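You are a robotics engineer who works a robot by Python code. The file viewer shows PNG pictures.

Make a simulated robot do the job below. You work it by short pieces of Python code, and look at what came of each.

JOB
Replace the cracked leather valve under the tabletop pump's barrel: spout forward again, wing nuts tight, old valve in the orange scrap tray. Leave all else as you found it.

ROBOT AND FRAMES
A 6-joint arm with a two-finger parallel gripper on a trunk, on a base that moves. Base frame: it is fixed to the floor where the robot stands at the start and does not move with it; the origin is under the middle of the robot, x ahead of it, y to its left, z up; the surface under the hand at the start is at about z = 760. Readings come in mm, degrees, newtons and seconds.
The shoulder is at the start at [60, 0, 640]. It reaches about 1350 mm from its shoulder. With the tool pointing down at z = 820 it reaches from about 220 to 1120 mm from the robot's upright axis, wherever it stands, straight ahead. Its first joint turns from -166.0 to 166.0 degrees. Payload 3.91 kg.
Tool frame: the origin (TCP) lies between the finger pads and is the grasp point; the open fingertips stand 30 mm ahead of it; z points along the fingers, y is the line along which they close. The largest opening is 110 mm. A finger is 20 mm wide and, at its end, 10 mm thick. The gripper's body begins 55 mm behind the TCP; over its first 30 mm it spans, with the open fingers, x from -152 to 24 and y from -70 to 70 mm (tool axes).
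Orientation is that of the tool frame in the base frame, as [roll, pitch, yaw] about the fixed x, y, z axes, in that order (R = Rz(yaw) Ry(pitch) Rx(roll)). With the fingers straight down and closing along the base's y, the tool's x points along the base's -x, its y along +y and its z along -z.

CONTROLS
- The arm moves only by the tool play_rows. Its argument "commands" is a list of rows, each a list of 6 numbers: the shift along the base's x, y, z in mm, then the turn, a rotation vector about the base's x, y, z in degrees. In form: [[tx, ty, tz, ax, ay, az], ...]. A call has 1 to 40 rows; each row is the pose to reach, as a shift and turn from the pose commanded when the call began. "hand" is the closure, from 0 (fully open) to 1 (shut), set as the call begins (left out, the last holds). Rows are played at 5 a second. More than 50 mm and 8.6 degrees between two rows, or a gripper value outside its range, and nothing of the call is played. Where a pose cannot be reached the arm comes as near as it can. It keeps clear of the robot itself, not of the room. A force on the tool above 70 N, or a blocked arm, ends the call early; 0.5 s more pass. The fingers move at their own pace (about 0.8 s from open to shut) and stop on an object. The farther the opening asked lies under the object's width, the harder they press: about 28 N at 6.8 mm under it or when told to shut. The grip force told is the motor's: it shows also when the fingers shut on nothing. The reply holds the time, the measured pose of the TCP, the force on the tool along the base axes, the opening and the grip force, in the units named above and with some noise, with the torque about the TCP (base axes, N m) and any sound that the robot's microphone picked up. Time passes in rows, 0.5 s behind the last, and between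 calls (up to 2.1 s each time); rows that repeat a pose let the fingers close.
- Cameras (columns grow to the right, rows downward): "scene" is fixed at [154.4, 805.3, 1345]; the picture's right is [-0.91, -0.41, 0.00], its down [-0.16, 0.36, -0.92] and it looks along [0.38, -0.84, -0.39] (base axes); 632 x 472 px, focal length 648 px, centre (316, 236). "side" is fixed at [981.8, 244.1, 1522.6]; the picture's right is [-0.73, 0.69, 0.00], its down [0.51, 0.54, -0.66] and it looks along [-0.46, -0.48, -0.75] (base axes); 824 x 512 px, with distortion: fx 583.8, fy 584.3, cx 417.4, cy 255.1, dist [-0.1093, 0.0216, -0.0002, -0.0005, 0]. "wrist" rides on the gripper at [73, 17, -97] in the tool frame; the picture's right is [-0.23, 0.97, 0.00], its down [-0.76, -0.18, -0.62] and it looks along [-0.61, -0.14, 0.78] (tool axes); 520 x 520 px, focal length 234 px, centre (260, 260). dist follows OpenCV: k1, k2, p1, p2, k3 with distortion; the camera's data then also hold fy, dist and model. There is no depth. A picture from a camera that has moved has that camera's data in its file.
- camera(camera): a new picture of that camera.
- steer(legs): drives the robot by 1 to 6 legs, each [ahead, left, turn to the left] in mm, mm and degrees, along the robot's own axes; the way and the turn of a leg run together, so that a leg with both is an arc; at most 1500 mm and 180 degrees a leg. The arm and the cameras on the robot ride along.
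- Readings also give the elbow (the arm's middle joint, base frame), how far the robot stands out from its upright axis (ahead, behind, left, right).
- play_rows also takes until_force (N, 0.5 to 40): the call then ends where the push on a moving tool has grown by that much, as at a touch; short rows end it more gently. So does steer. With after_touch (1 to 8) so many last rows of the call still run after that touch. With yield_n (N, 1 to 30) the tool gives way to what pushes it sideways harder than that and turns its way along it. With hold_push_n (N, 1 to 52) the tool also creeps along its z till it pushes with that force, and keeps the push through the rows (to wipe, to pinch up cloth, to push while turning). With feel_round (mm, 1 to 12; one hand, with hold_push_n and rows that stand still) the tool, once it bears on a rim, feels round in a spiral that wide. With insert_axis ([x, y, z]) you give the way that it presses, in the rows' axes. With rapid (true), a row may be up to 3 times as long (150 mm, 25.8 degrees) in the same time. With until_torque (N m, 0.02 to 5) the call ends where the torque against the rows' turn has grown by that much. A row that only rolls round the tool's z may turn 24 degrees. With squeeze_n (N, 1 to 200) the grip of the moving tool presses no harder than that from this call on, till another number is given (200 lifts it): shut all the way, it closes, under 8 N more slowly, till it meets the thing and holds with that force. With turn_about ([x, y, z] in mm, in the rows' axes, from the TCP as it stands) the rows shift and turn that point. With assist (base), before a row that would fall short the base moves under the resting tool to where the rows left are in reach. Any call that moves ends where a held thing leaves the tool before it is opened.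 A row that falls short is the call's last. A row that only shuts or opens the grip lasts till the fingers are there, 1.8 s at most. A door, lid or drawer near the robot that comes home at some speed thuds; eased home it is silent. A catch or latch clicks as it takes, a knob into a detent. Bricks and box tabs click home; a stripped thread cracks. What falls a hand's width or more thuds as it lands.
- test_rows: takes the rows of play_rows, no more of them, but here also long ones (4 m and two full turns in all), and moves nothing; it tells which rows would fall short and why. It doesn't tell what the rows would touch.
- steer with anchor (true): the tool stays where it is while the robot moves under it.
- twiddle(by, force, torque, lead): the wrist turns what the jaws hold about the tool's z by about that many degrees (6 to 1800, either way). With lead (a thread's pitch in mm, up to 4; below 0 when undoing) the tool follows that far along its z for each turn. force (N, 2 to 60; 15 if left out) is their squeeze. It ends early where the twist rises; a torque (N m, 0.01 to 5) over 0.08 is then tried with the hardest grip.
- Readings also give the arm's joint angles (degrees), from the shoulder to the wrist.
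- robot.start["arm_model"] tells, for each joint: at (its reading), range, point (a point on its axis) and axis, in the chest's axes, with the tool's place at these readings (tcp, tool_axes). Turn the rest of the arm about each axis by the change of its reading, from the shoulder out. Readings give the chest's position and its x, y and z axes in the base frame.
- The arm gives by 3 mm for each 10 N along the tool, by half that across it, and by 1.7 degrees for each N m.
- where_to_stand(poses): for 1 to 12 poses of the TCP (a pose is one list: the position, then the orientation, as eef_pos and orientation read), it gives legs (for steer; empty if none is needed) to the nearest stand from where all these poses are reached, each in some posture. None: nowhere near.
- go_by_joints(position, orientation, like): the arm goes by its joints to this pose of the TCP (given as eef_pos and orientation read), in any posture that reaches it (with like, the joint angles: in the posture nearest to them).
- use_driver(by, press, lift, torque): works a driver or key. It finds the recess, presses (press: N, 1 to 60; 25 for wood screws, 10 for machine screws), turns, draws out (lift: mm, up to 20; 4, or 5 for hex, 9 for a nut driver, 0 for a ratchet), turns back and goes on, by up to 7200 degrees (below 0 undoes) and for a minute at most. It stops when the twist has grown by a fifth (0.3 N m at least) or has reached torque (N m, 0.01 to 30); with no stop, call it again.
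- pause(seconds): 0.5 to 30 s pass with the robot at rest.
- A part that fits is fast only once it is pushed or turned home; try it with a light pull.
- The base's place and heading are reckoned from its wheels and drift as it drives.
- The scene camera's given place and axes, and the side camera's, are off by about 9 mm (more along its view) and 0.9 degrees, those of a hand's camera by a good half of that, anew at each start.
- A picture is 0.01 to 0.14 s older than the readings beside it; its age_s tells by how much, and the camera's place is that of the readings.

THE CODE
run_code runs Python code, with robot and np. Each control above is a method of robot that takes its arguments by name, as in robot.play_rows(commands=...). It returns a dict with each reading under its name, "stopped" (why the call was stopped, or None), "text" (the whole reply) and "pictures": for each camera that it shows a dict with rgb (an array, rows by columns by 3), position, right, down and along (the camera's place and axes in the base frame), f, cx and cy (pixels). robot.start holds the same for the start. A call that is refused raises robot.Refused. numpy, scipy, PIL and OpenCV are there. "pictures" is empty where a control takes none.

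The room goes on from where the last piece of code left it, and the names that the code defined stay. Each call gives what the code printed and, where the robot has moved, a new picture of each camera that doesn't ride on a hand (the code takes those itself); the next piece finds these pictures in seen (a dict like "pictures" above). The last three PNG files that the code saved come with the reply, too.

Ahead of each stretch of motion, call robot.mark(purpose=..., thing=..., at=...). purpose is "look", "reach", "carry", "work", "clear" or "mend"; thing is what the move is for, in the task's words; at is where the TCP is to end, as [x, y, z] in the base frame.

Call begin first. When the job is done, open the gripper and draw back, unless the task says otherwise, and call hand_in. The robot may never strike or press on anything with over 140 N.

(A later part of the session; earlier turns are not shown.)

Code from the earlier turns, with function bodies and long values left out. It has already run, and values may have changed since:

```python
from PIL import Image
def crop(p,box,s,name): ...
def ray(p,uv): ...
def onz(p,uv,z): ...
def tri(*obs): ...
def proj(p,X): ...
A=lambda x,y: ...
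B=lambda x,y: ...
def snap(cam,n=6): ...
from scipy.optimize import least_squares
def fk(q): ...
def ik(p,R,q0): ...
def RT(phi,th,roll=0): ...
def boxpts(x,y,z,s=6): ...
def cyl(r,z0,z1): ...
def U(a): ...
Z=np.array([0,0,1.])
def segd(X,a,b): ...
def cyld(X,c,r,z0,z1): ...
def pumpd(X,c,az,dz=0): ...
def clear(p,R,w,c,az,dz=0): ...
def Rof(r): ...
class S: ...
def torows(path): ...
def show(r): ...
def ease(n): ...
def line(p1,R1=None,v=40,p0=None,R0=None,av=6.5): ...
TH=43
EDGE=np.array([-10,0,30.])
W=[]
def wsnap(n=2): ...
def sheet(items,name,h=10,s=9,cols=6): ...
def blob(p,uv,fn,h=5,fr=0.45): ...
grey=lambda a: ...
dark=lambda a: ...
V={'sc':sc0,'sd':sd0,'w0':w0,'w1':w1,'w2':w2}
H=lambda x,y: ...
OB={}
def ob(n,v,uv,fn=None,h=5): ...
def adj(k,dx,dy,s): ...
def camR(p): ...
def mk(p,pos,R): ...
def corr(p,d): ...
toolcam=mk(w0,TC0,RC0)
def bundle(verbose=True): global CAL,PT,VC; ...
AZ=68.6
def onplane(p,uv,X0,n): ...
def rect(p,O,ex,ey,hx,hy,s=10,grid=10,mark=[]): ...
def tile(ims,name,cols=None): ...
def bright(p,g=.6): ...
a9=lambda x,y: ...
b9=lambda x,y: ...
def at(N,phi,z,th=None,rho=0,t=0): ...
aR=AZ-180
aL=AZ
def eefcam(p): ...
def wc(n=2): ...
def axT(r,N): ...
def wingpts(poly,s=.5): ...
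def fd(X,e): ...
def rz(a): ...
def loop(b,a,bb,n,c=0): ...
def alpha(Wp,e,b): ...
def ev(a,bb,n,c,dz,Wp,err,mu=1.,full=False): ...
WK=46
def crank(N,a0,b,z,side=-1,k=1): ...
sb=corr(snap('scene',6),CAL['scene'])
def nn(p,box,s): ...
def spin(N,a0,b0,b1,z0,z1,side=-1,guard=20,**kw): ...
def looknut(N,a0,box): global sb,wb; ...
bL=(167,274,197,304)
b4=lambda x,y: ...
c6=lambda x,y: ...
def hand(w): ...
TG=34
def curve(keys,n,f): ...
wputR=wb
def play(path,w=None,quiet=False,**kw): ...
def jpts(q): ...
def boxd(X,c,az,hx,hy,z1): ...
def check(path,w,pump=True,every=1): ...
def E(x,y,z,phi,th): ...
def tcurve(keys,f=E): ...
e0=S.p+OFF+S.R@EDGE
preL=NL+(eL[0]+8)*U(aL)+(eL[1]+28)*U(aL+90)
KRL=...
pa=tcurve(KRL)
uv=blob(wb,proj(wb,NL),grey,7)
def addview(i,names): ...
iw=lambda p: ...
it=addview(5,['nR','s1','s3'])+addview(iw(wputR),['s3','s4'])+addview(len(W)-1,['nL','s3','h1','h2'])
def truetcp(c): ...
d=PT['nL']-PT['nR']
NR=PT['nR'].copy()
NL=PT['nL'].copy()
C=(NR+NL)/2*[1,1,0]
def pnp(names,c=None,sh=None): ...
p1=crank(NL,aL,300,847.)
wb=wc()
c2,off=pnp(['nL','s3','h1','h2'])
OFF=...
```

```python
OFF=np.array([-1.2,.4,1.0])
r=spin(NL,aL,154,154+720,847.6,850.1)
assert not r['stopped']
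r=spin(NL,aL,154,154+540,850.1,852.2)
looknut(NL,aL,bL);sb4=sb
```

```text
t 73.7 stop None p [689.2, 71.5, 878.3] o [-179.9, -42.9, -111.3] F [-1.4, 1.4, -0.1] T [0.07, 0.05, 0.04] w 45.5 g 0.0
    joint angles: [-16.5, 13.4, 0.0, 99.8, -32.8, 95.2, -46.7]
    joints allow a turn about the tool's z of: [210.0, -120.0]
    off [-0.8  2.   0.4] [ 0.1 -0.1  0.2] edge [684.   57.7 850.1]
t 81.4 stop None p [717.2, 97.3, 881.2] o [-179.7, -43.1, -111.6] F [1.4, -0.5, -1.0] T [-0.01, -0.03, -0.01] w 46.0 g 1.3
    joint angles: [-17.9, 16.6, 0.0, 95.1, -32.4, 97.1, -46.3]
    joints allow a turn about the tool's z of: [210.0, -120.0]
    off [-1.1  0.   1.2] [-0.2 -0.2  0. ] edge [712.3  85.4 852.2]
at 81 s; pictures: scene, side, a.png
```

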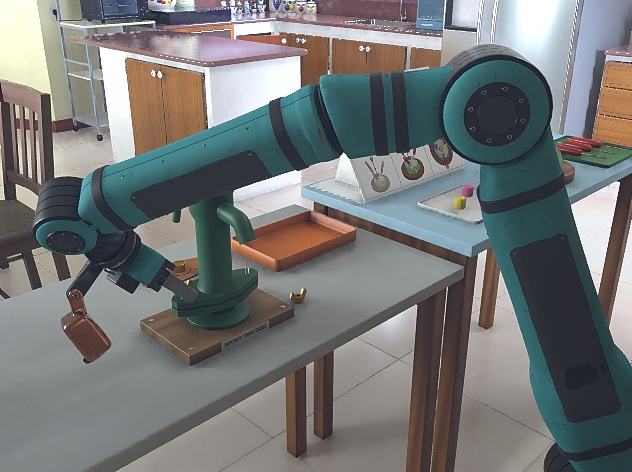

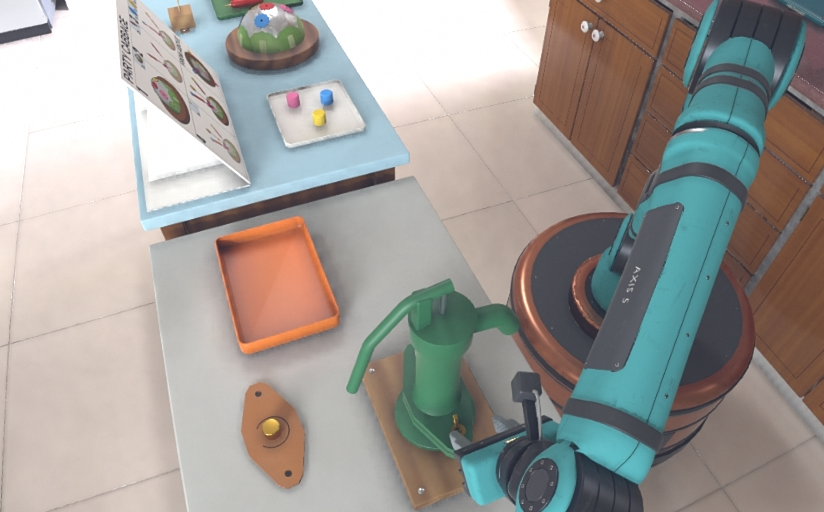

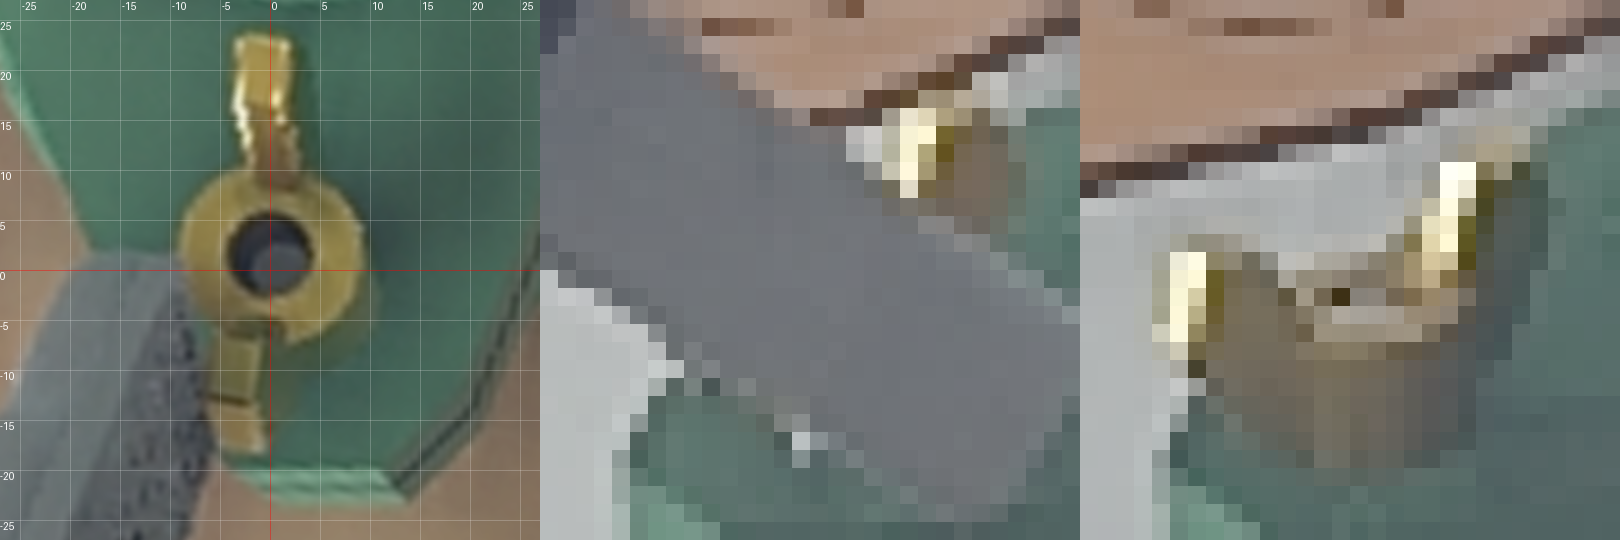

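```python
r=spin(NL,aL,334,334+360,852.2,853.2)
assert not r['stopped']
wa=wc()
pa=[at(NL,aL,853.2,42,rho=15,t=12),at(NL,aL,851,39.5,rho=9,t=4),at(NL,aL,846.5,36.5,rho=3,t=0),at(NL,aL,842.8,TG,rho=.5)]
print([clear(p+OFF,R,WK,C,AZ,-8)[0] for p,R in pa])
tile([rect(bright(wa,.8),NL,U(aL+90),-U(aL),27,27,10,5)],'a.png')
c2,off=pnp(['s3','h1','h2'])
```

```text
t 86.7 stop None p [717.4, 97.3, 881.6] o [-179.8, -43.1, -111.5] F [0.4, -0.6, -0.1] T [0.05, 0.01, -0.01] w 45.8 g 0.1
    joint angles: [-17.9, 16.7, 0.0, 95.0, -32.4, 97.2, -46.4]
    joints allow a turn about the tool's z of: [210.0, -120.0]
    off [-0.9  0.   0.6] [-0.1 -0.1  0. ] edge [712.3  85.4 853.2]
[(38, 'fing', 'barrel'), (33, 'fing', 'barrel'), (27, 'cam', 'barrel'), (18, 'cam', 'barrel')]
   pnp ['s3', 'h1', 'h2'] cost 1.6 true-cmd [-0.2 -0.1  1.8]
at 87 s; pictures: scene, side, a.png
```

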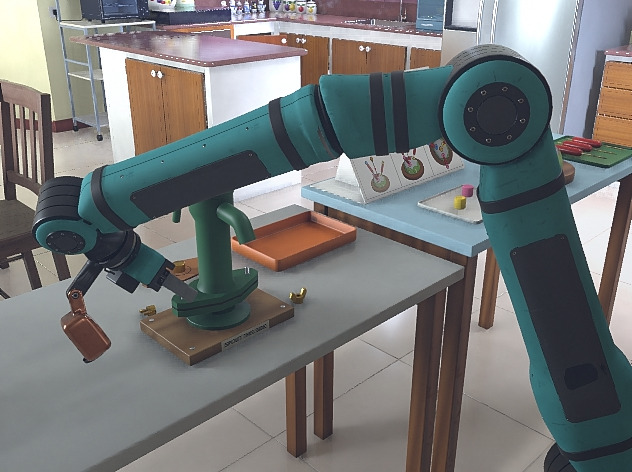

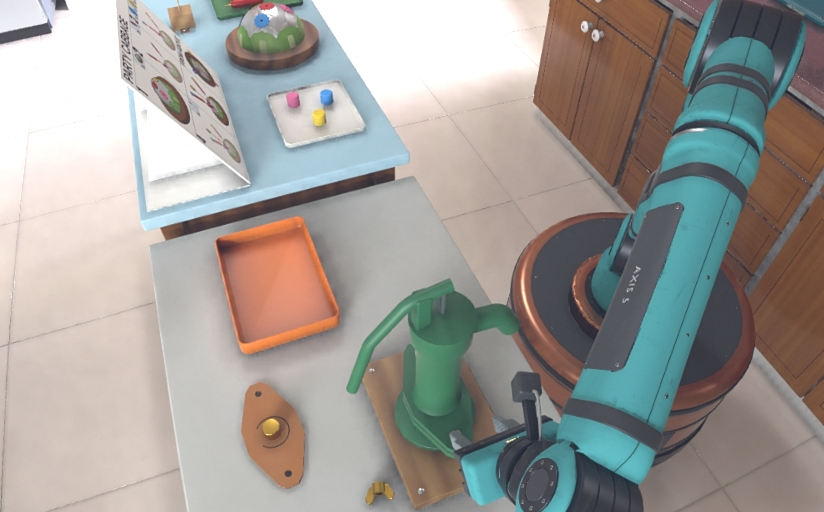

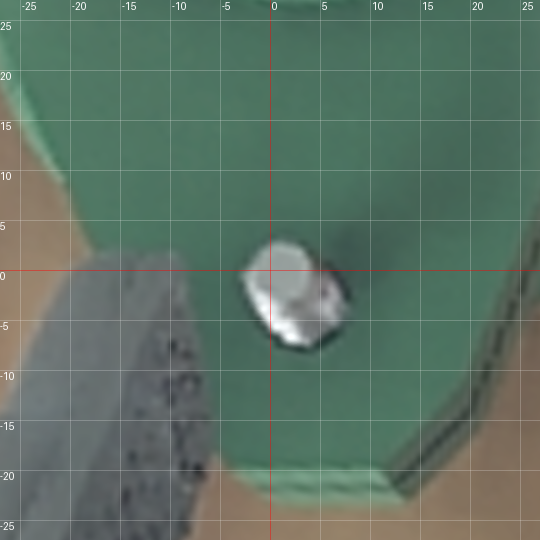

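```python
print(r['text'])
sd=corr(snap('side',5),CAL['side']);sc=corr(snap('scene',5),CAL['scene']);wa=c2
X,e=tri((sd,(379,493)),(sc,(148,311)));print(X,e,proj(wa,X))
crop(wa,(0,0,520,520),2,'a.png')
O=np.r_[X[:2],766]
def cc(p,uv,h,s):
    x,y=int(uv[0]),int(uv[1]);im=Image.fromarray(bright(p,.8)['rgb']).crop((x-h,y-h,x+h,y+h));return im.resize((2*h*s,2*h*s),Image.BICUBIC)
tile([cc(sd,proj(sd,X),22,12),cc(sc,proj(sc,X),22,12),cc(wa,proj(wa,X),26,10),rect(sd,O,U(AZ-90),U(AZ),33,33,8,5),rect(wa,O,U(AZ-90),U(AZ),33,33,8,5)],'b.png',3)
```

```text
time: 86.7
eef_pos: [717.4, 97.3, 881.6]
orientation: [-179.8, -43.1, -111.5]
contact_force: [0.4, -0.6, -0.1]
wrist_torque: [0.05, 0.01, -0.01]
grip_width: 45.8
gripper_force: 0.1
joint angles: [-17.9, 16.7, 0.0, 95.0, -32.4, 97.2, -46.4]
elbow: [264.7, 65.8, 1195.4]
joints allow a turn about the tool's z of: [210.0, -120.0]
robot x, y, heading: [-0.2, 2.2, -0.3]
stands out: [829.0, 305.0, 305.0, 305.0]
chest position: [62.0, 0.6, 637.5]
chest axes: [[1.0, 0.0, -0.0041], [0.0, 1.0, -0.001], [0.0041, 0.001, 1.0]]
[828.6  28.3 767.4] [0.0, 0.0] [164.7 260.1]
at 87 s; pictures: a.png, b.png
```

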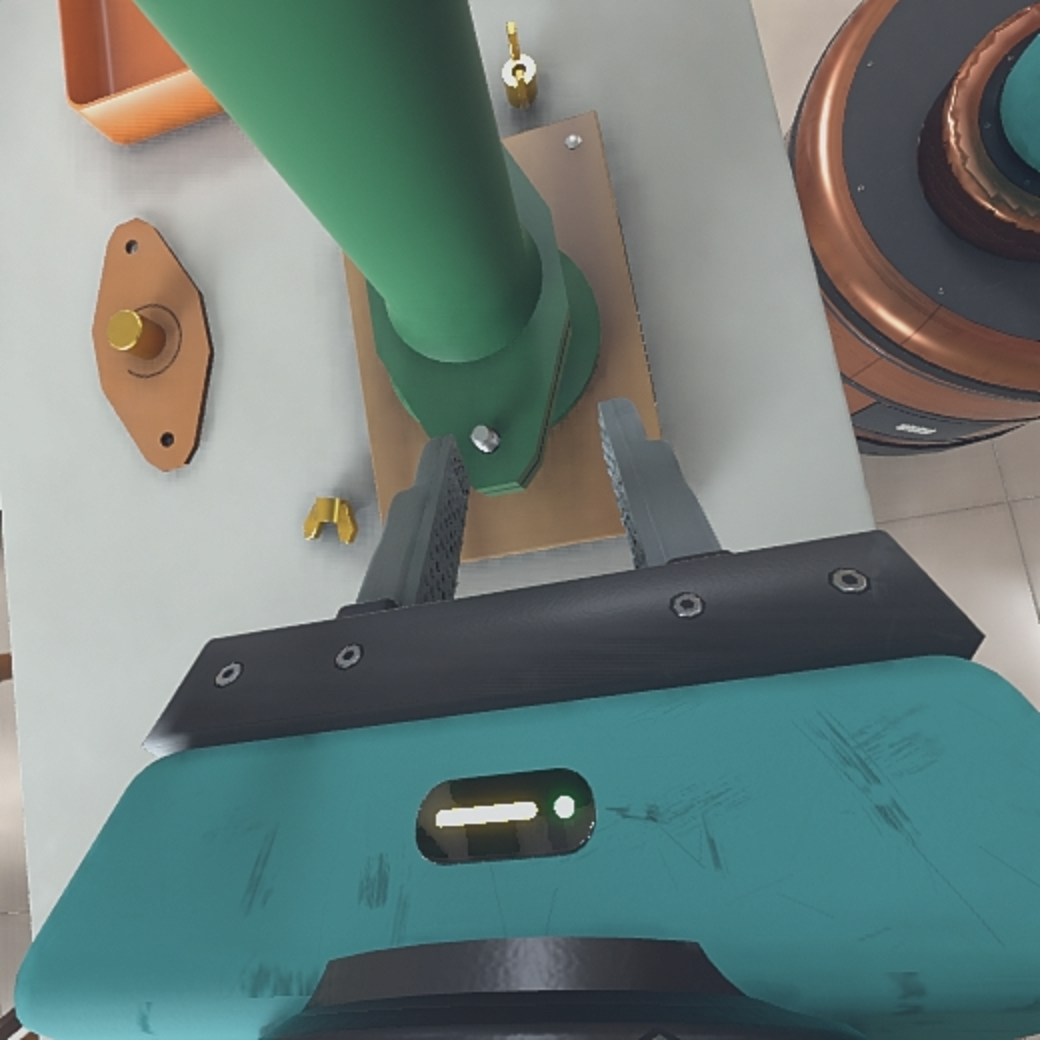

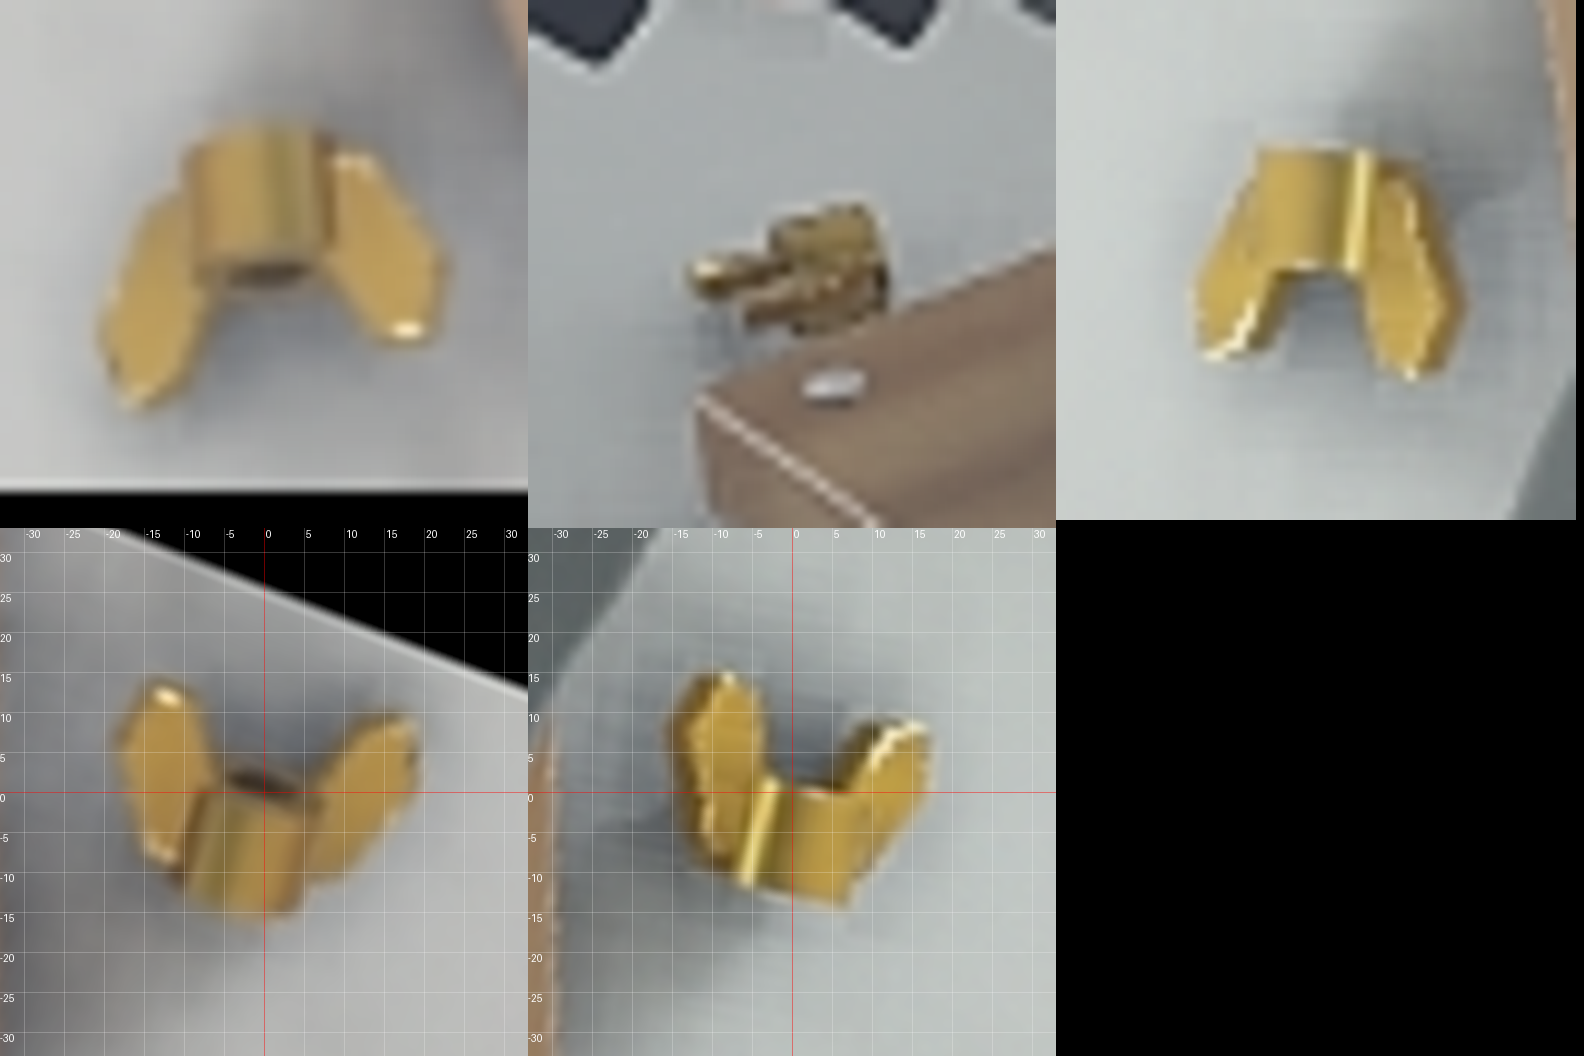

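```python
NF=O+6*U(AZ)+.5*U(AZ-90);aF=58.
OFF=np.array([-1.0,.2,1.2])
e0=S.p+OFF+S.R@EDGE
pa=tcurve([(0,*e0,aL,TH),(2,726,92,880,aL-2,41),(5,800,62,865,aL-7,36),(8,NF[0],NF[1],792,aF,33)])
check(pa,43)
robot.mark(purpose='mend',thing='fallen left wing nut',at=list(map(float,at(NF,aF,760,33)[0])))
r=play(pa,w=42)
wb=wc(4);c2,off=pnp(['s1','s4','h1','h2','nL'],sh='c.png')
crop(wb,(0,0,520,520),2,'a.png')
NF[2]=768
tile([rect(bright(c2,.8),NF,U(aF+90),-U(aF),42,30,13,5)],'b.png')
print(c2['position'])
```

```text
0 [-18.  17.  93. -31.  99. -47.] [(37, 'fing', 'flange'), (47, 'fing', 'barrel'), (68, 'cam', 'barrel')]
1 [-17.  18.  90. -30. 100. -47.] [(46, 'fing', 'flange'), (51, 'fing', 'barrel'), (70, 'cam', 'barrel')]
2 [-16.  19.  88. -29. 100. -47.] [(44, 'fing', 'flange'), (55, 'fing', 'barrel'), (66, 'cam', 'barrel')]
3 [-14.  22.  84. -28.  99. -47.] [(40, 'fing', 'flange'), (56, 'fing', 'barrel'), (65, 'cam', 'barrel')]
4 [-12.  24.  82. -27.  99. -47.] [(33, 'fing', 'flange'), (61, 'fing', 'barrel'), (66, 'cam', 'barrel')]
5 [-11.  25.  81. -26.  98. -47.] [(23, 'fing', 'flange'), (57, 'forearm', 'handle'), (58, 'forearm', 'barrel')]
6 [-10.  26.  81. -25.  95. -46.] [(25, 'fing', 'flange'), (39, 'forearm', 'barrel'), (41, 'forearm', 'handle')]
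7 [ -9.  28.  83. -24.  92. -45.] [(13, 'fing', 'board'), (18, 'forearm', 'barrel'), (27, 'forearm', 'handle')]
max step 34.08002828374172 2.602558882333329 every row is in reach
t 88.9 stop None p [834.2, 41.8, 823.3] o [-179.8, -33.1, -122.1] F [0.1, 0.2, 0.4] T [-0.02, -0.03, -0.02] w 41.9 g 0.1
    joint angles: [-9.4, 27.0, 0.0, 83.4, -24.3, 92.3, -44.6]
    joints allow a turn about the tool's z of: [210.0, -120.0]
    off [-2.2  1.6  1.9] [-0.2 -0.1  0. ] edge [831.2  33.7 792. ]
Traceback (most recent call last):
  File "code31", line 9, in <module>
    wb=wc(4);c2,off=pnp(['s1','s4','h1','h2','nL'],sh='c.png')
                    ~~~^^^^^^^^^^^^^^^^^^^^^^^^^^^^^^^^^^^^^^^
  File "code27", line 8, in pnp
    u2=blob(c,uv,dark if n[0]=='h' else grey,int(234*5/d)+3)
  File "code7", line 20, in blob
    yy,xx=np.mgrid[:2*h+1,:2*h+1];m=m*(np.hypot(xx-h,yy-h)<=h+.3)
                                    ~^^~~~~~~~~~~~~~~~~~~~~~~~~~~
ValueError: operands could not be broadcast together with shapes (23,17) (23,23)
at 89 s; pictures: scene, side
```

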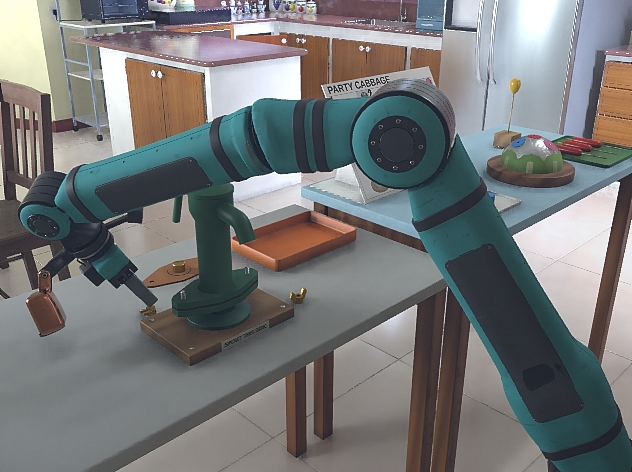

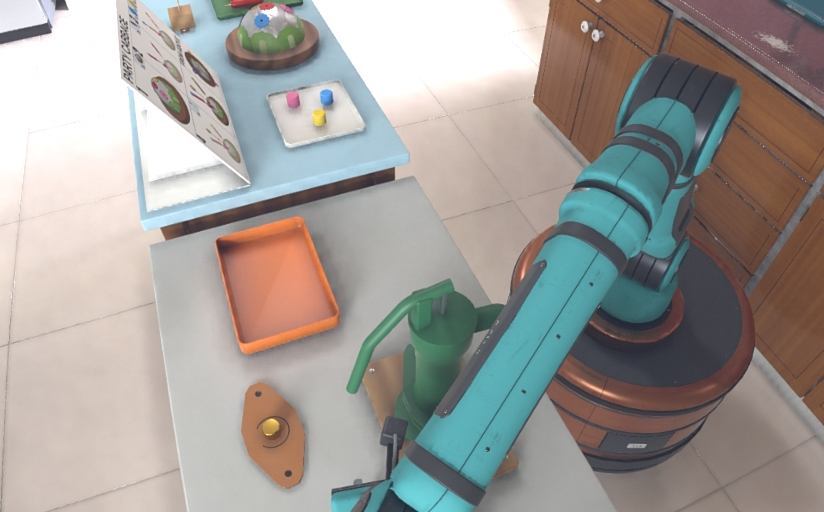

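```python
c2,off=pnp(['s1','s4','h1','h2'],sh='c.png')
crop(wb,(0,0,520,520),2,'a.png')
NF[2]=768
tile([rect(bright(c2,.8),NF,U(aF+90),-U(aF),45,30,13,5),rect(bright(c2,.8),NF+9*Z,U(aF+90),-U(aF),45,30,13,5)],'b.png',1)
print(c2['position'],(c2['position']-NF)@np.c_[U(aF+90),-U(aF),Z])
check(line(*at(NF,aF,760,33),v=16),42)
```

```text
pnp ['s1', 'h1', 'h2'] cost 6.6 true-cmd [-3.6  2.1  3.8]
[817.5  44.8 953.7] [ 17.5  -2.1 185.7]
0 [ -9.  28.  84. -24.  91. -44.] [(3, 'fing', 'board'), (13, 'forearm', 'barrel'), (16, 'fing', 'table')]
1 [ -9.  29.  85. -24.  90. -44.] [(0, 'fing', 'table'), (1, 'fing', 'board'), (8, 'forearm', 'barrel')]
max step 16.0 0.0 every row is in reach
at 89 s; pictures: scene, side, c.png, a.png, b.png
```

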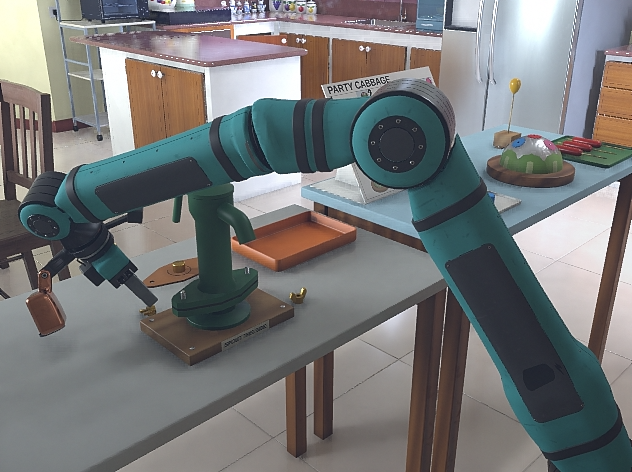

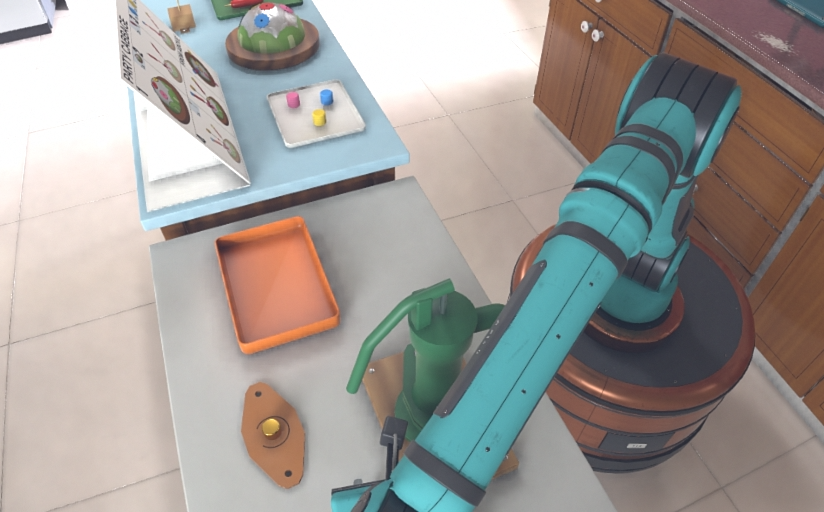

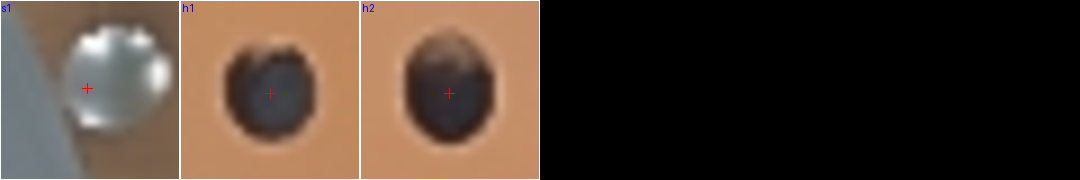

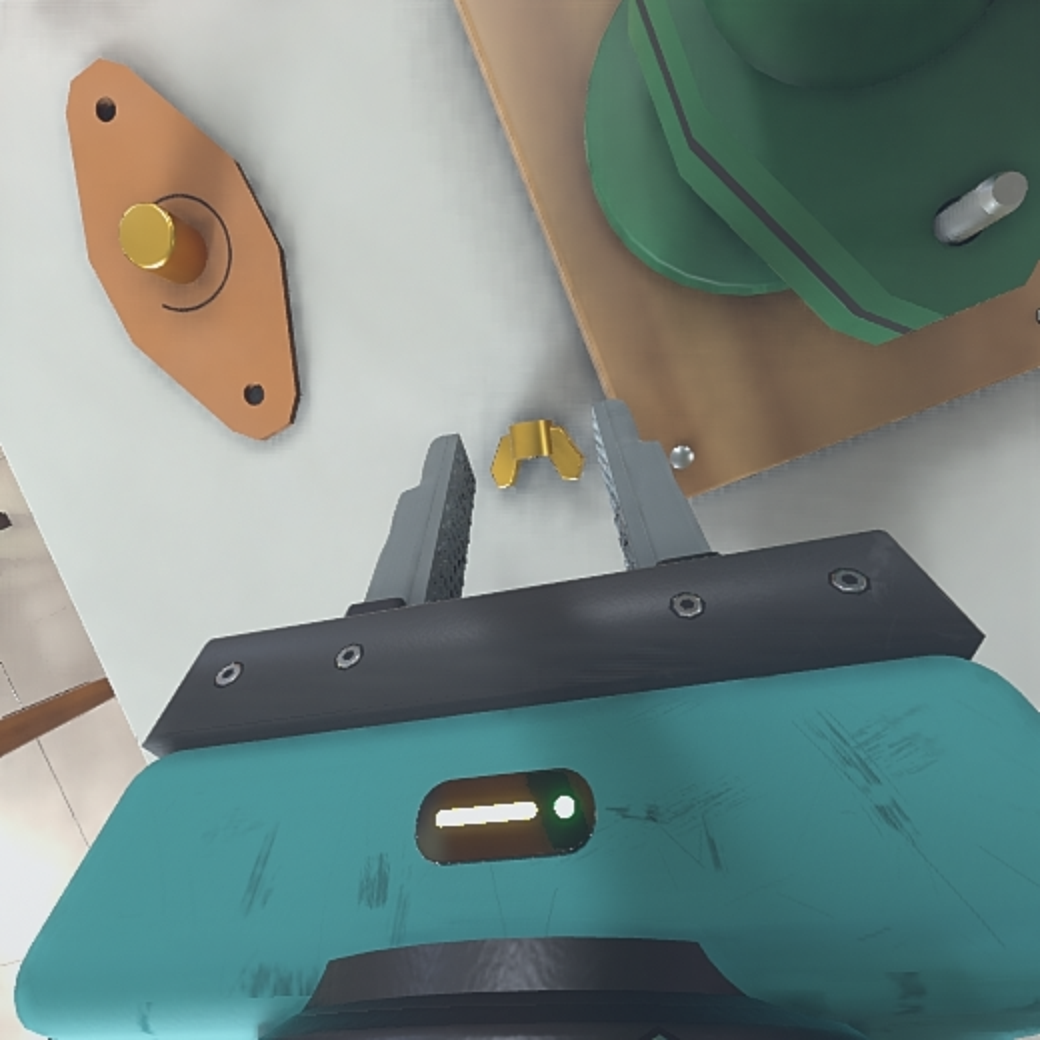

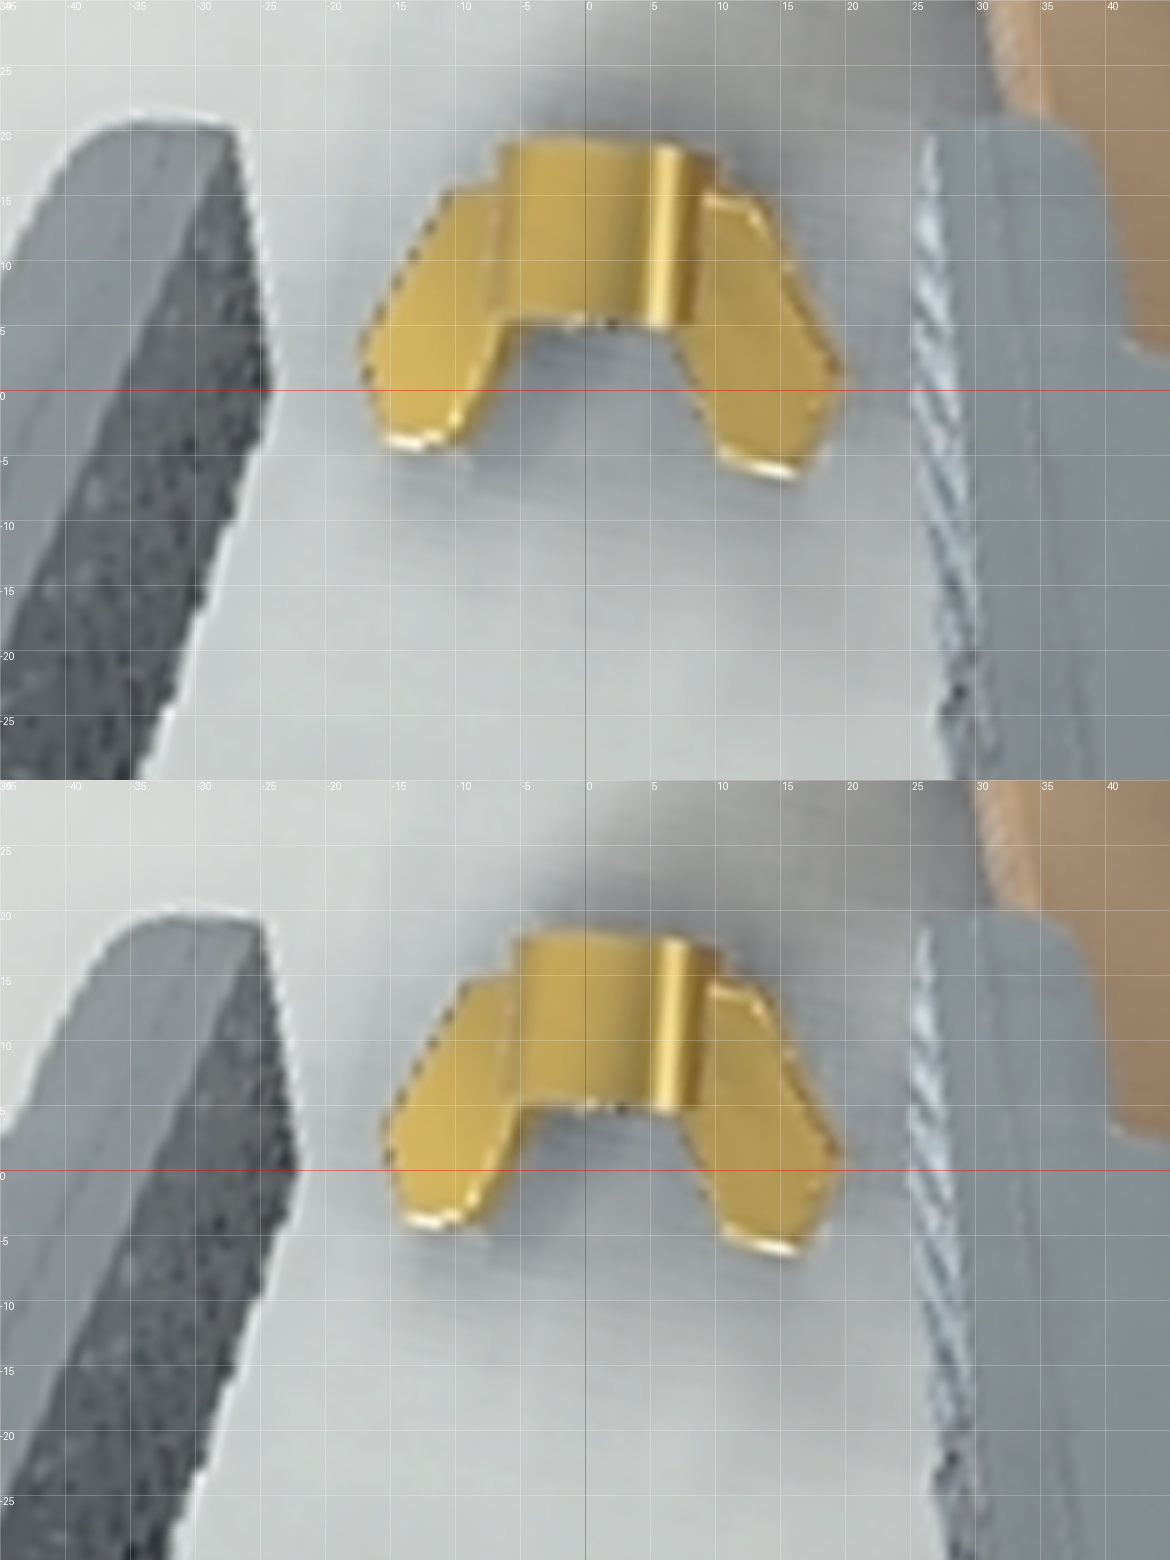

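```python
OFF=np.array([-3.6,2.1,3.0])
NG=NF+0.6*U(aF+90)-0.3*U(aF);aG=55.5
p1,R1=at(NG,aG,778,33)
pa=line(p1,R1,v=6)+line(at(NG,aG,763,33)[0],R1,v=4,p0=p1,R0=R1)+line(at(NG,aG,756,33)[0],R1,v=1,p0=at(NG,aG,763,33)[0],R0=R1)
r=play(pa,until_force=2.5)
wb=wc(3)
tile([rect(bright(wb,.8),NF,U(aF+90),-U(aF),45,30,13,5)],'b.png',1)
crop(bright(snap('scene',2)),(10,200,210,400),5,'a.png')
```

```text
t 91.3 stop stopped in row 9: the force on the tool changed by as much as was asked; the commanded pose now lies on the row's line, as far along as the tool got p [836.3, 39.1, 791.4] o [-179.8, -33.1, -124.7] F [0.3, -0.9, -1.0] T [0.02, -0.05, -0.01] w 41.9 g 0.1
    joint angles: [-8.9, 28.5, 0.0, 84.4, -23.4, 90.9, -41.7]
    joints allow a turn about the tool's z of: [210.0, -130.0]
    stopped in row 9: the force on the tool changed by as much as was asked; the commanded pose now lies on the row's line, as far along as the tool got
    off [-2.3  0.9  3. ] [-0.2 -0.1 -0.1] edge [830.5  33.8 760.8]
at 91 s; pictures: scene, side, b.png, a.png
```

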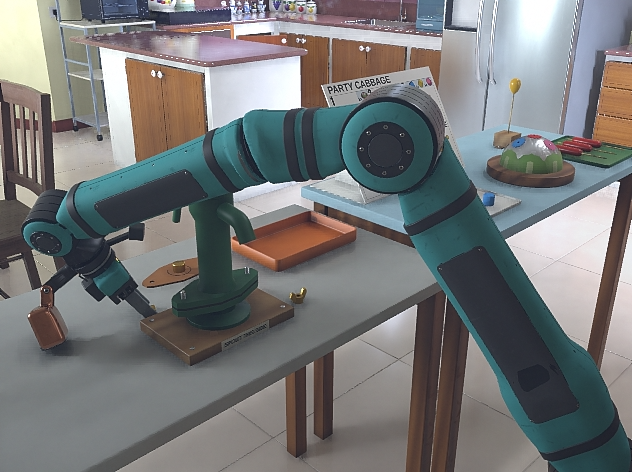

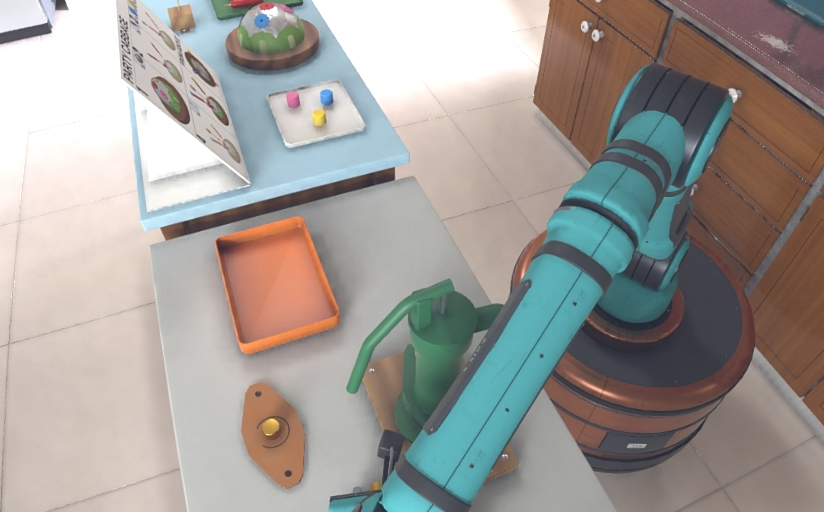

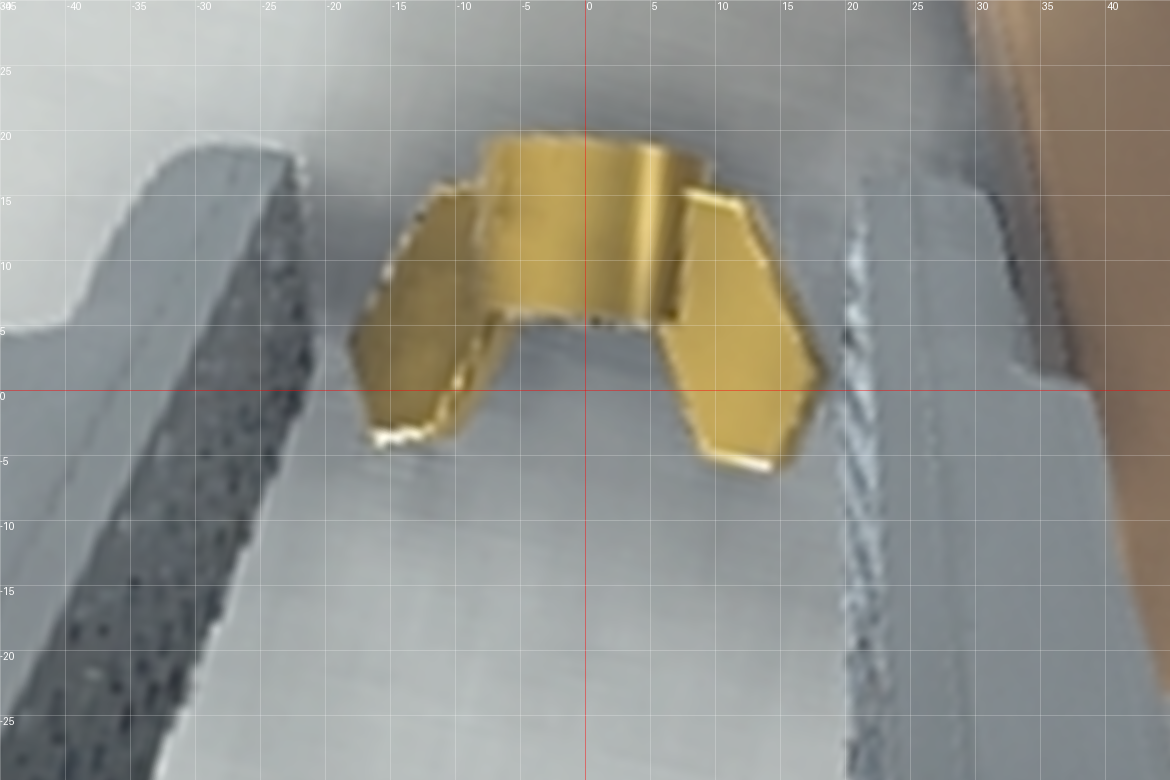

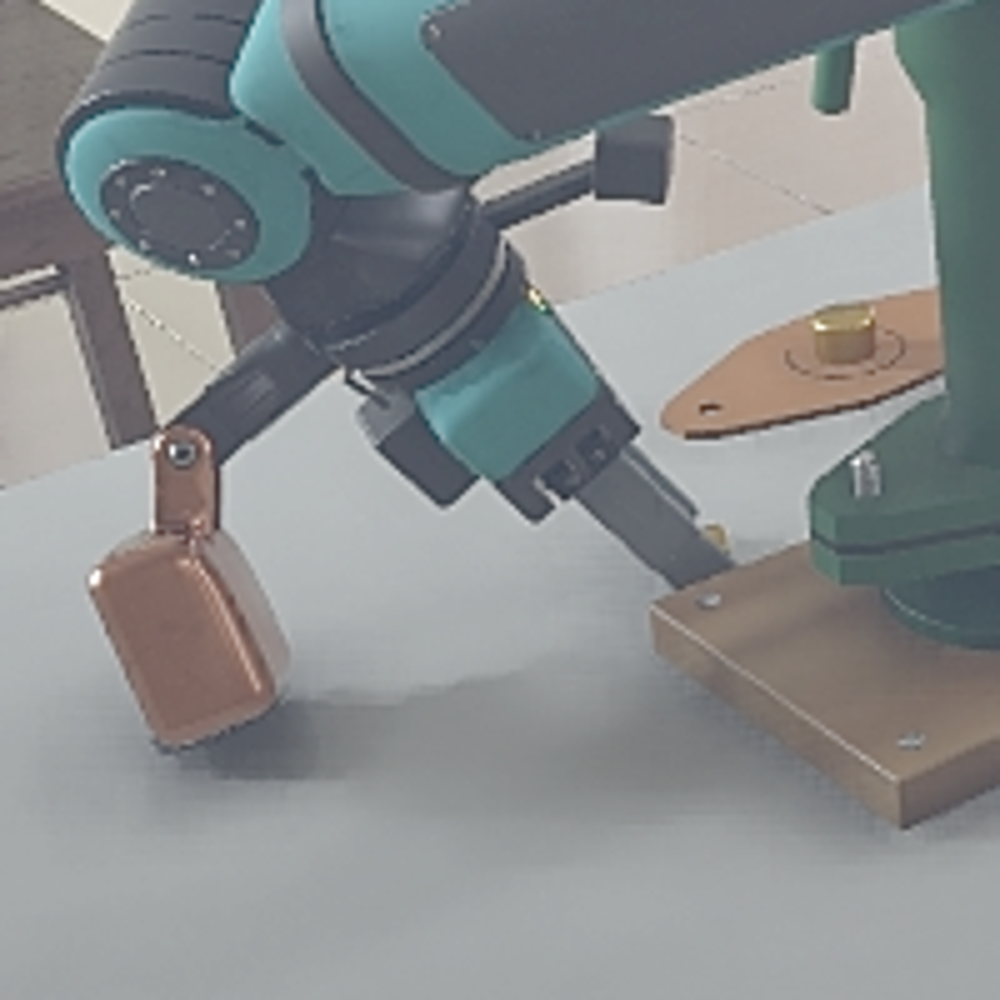

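```python
p1=S.p-1.0*Z+0.5*U(aG)
r=play([(p1,S.R)]*2,w=0,squeeze_n=16)
wa=wc(2)
if 34<r['grip_width']<40:
    r=play(line(S.p+30*Z,v=10))
wb=wc(2)
def tview(p,s=7): return cc(p,(268,236),42,s)
tile([tview(wa),tview(wb)],'a.png')
```

```text
t 92.1 stop None p [838.5, 38.2, 791.5] o [-179.7, -33.0, -124.8] F [0.7, -0.2, 1.7] T [0.01, 0.0, -0.01] w 38.3 g 13.6
    joint angles: [-8.9, 28.6, 0.0, 84.3, -23.4, 90.7, -41.7]
    joints allow a turn about the tool's z of: [210.0, -130.0]
    off [-0.4 -0.4  4.1] [-0.1 -0.2 -0.1] edge [830.8  34.2 759.8]
t 93.3 stop None p [837.6, 39.0, 821.7] o [-179.7, -33.0, -124.8] F [0.6, -0.1, -0.3] T [0.04, 0.02, -0.03] w 38.3 g 16.5
    joint angles: [-8.9, 27.7, 0.0, 82.6, -23.4, 93.1, -42.7]
    joints allow a turn about the tool's z of: [210.0, -130.0]
    off [-1.3  0.4  4.3] [-0.1 -0.2 -0.1] edge [830.8  34.2 789.8]
at 93 s; pictures: scene, side, a.png
```

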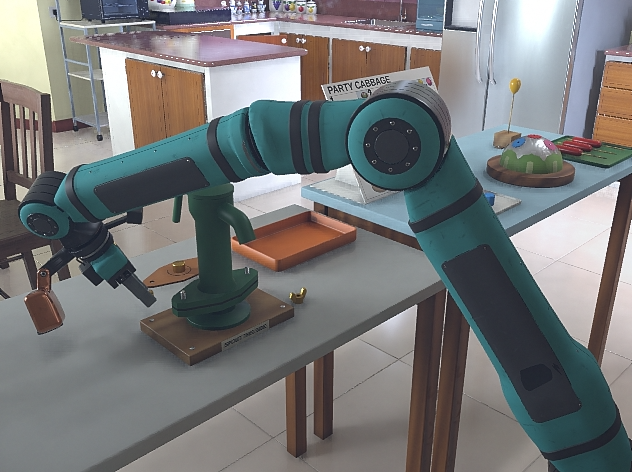

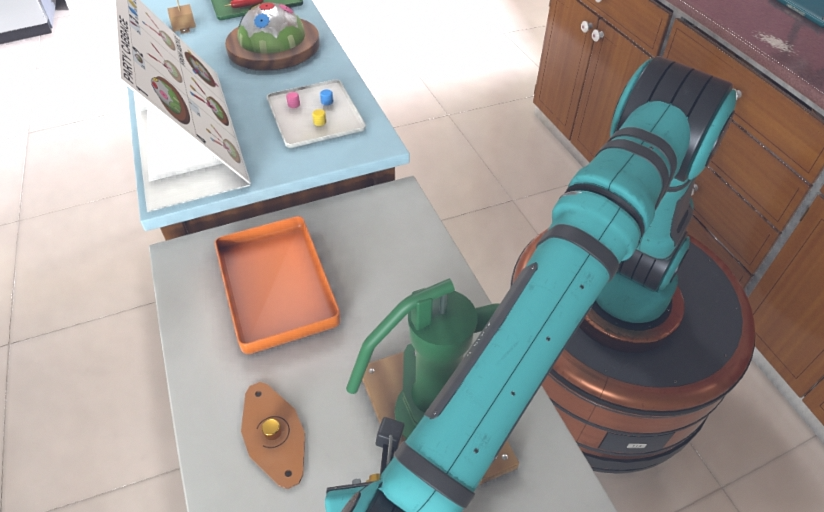

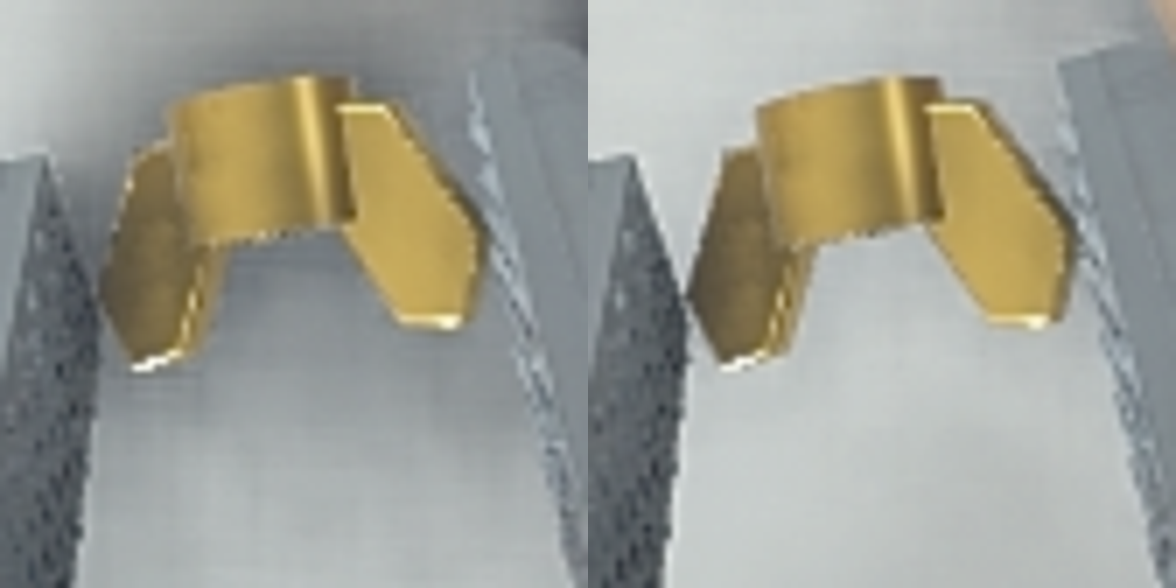

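```python
OFF=np.array([-1.3,.4,3.5])
NB=EDGE+S.R.T@(-19.5*U(aG)+8.2*Z);NAX=S.R.T@U(aG)
PL=np.array([700.,178,760])
def EN(x,y,z,phi,th): R=RT(phi,th);return np.array([x,y,z])-R@NB-OFF,R
n0=S.p+OFF+S.R@NB
pa=tcurve([(0,*n0,aG,33),(5,805,85,830,44,10),(12,735,162,825,5,-32),(17,PL[0],PL[1],776,-15,-53)],EN)
check(pa,38)
p1,R1=EN(*PL,-15,-53)
print('nut axis',R1@NAX*10,{k:round((X@R1.T+p1+OFF)[:,2].min(),1) for k,X in hand(38).items()})
```

```text
0 [ -9.  27.  82. -20.  92. -42.] [(21, 'fing', 'board'), (24, 'forearm', 'barrel'), (27, 'forearm', 'handle')]
1 [ -9.  26.  82. -16.  90. -41.] [(27, 'fing', 'flange'), (31, 'fing', 'board'), (31, 'forearm', 'barrel')]
2 [ -9.  24.  83. -13.  88. -39.] [(29, 'fing', 'flange'), (34, 'forearm', 'handle'), (37, 'forearm', 'barrel')]
3 [ -9.  23.  84.  -9.  85. -36.] [(35, 'forearm', 'handle'), (36, 'fing', 'flange'), (41, 'forearm', 'barrel')]
4 [ -9.  21.  86.  -6.  81. -34.] [(33, 'cam', 'barrel'), (35, 'forearm', 'handle'), (42, 'forearm', 'barrel')]
5 [ -9.  19.  89.  -2.  76. -31.] [(27, 'cam', 'barrel'), (34, 'forearm', 'handle'), (41, 'forearm', 'barrel')]
6 [ -9.  16.  92.   1.  70. -26.] [(30, 'cam', 'barrel'), (32, 'forearm', 'handle'), (36, 'forearm', 'barrel')]
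7 [ -9.  13.  97.   3.  63. -21.] [(30, 'wrist', 'barrel'), (31, 'forearm', 'barrel'), (32, 'forearm', 'handle')]
8 [-10.  10. 102.   4.  55. -14.] [(22, 'wrist', 'barrel'), (28, 'forearm', 'barrel'), (37, 'forearm', 'handle')]
9 [-12.   7. 106.   2.  47.  -6.] [(27, 'wrist', 'barrel'), (32, 'forearm', 'barrel'), (33, 'body', 'barrel')]
10 [-13.   4. 110.  -2.  39.   5.] [(43, 'body', 'barrel'), (43, 'wrist', 'barrel'), (46, 'fing', 'flange')]
11 [-15.   2. 114. -10.  33.  17.] [(46, 'fing', 'flange'), (52, 'body', 'barrel'), (52, 'wrist', 'spout')]
12 [-17.   1. 117. -21.  28.  33.] [(45, 'fing', 'flange'), (53, 'fing', 'board'), (56, 'body', 'flange')]
13 [-20.  -0. 120. -37.  26.  52.] [(46, 'fing', 'board'), (47, 'fing', 'flange'), (57, 'fing', 'table')]
14 [-22.  -0. 123. -54.  26.  73.] [(38, 'fing', 'board'), (46, 'fing', 'table'), (50, 'fing', 'flange')]
15 [-24.   0. 125. -69.  28.  91.] [(31, 'fing', 'board'), (33, 'fing', 'table'), (53, 'fing', 'flange')]
16 [-26.   1. 127. -79.  32. 105.] [(19, 'fing', 'table'), (26, 'fing', 'board'), (32, 'cam', 'table')]
max step 18.131884776863192 9.09488852856771 every row is in reach
nut axis [ 0.7 -0.2 10. ] {'fing': np.float64(762.9), 'body': np.float64(802.9), 'cam': np.float64(775.9), 'cop': np.float64(903.3), 'wrist': np.float64(817.2)}
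at 93 s; pictures: scene, side
```

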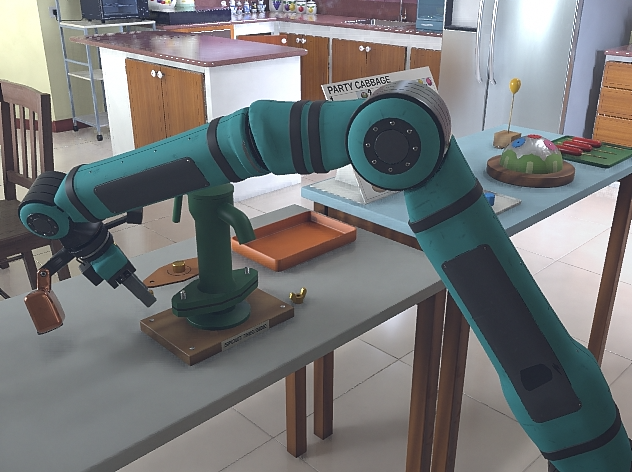

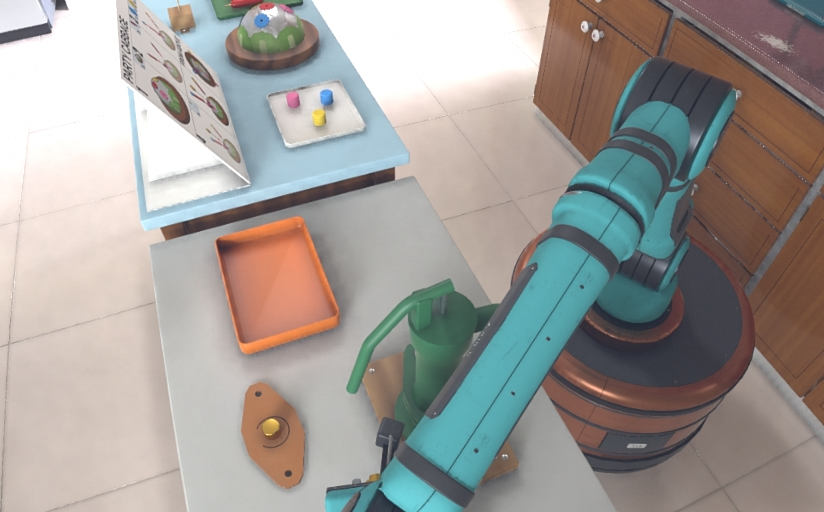

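```python
PL=np.array([702.,184,760])
pa=tcurve([(0,*n0,aG,33),(6,808,108,830,44,10),(14,738,175,822,5,-32),(19,PL[0],PL[1],772,-15,-53)],EN)
robot.mark(purpose='mend',thing='fallen left wing nut',at=list(map(float,EN(*PL,-15,-53)[0])))
r=play(pa)
wa=wb;wb=wc(2);tile([tview(wa),tview(wb)],'a.png');crop(wb,(0,0,520,520),2,'b.png')
```

```text
t 97.6 stop None p [682.2, 188.3, 800.5] o [-179.7, 53.0, 165.0] F [1.4, -0.4, -0.6] T [-0.01, -0.01, 0.02] w 38.0 g 16.4
    joint angles: [-26.6, 1.3, 0.0, 127.3, -79.6, 32.9, 105.9]
    joints allow a turn about the tool's z of: [60.0, -280.0]
    off [-1.4 -0.6  3.1] [-0.2  0.  -0.2] edge [711.2 181.5 790.9]
at 98 s; pictures: scene, side, a.png, b.png
```

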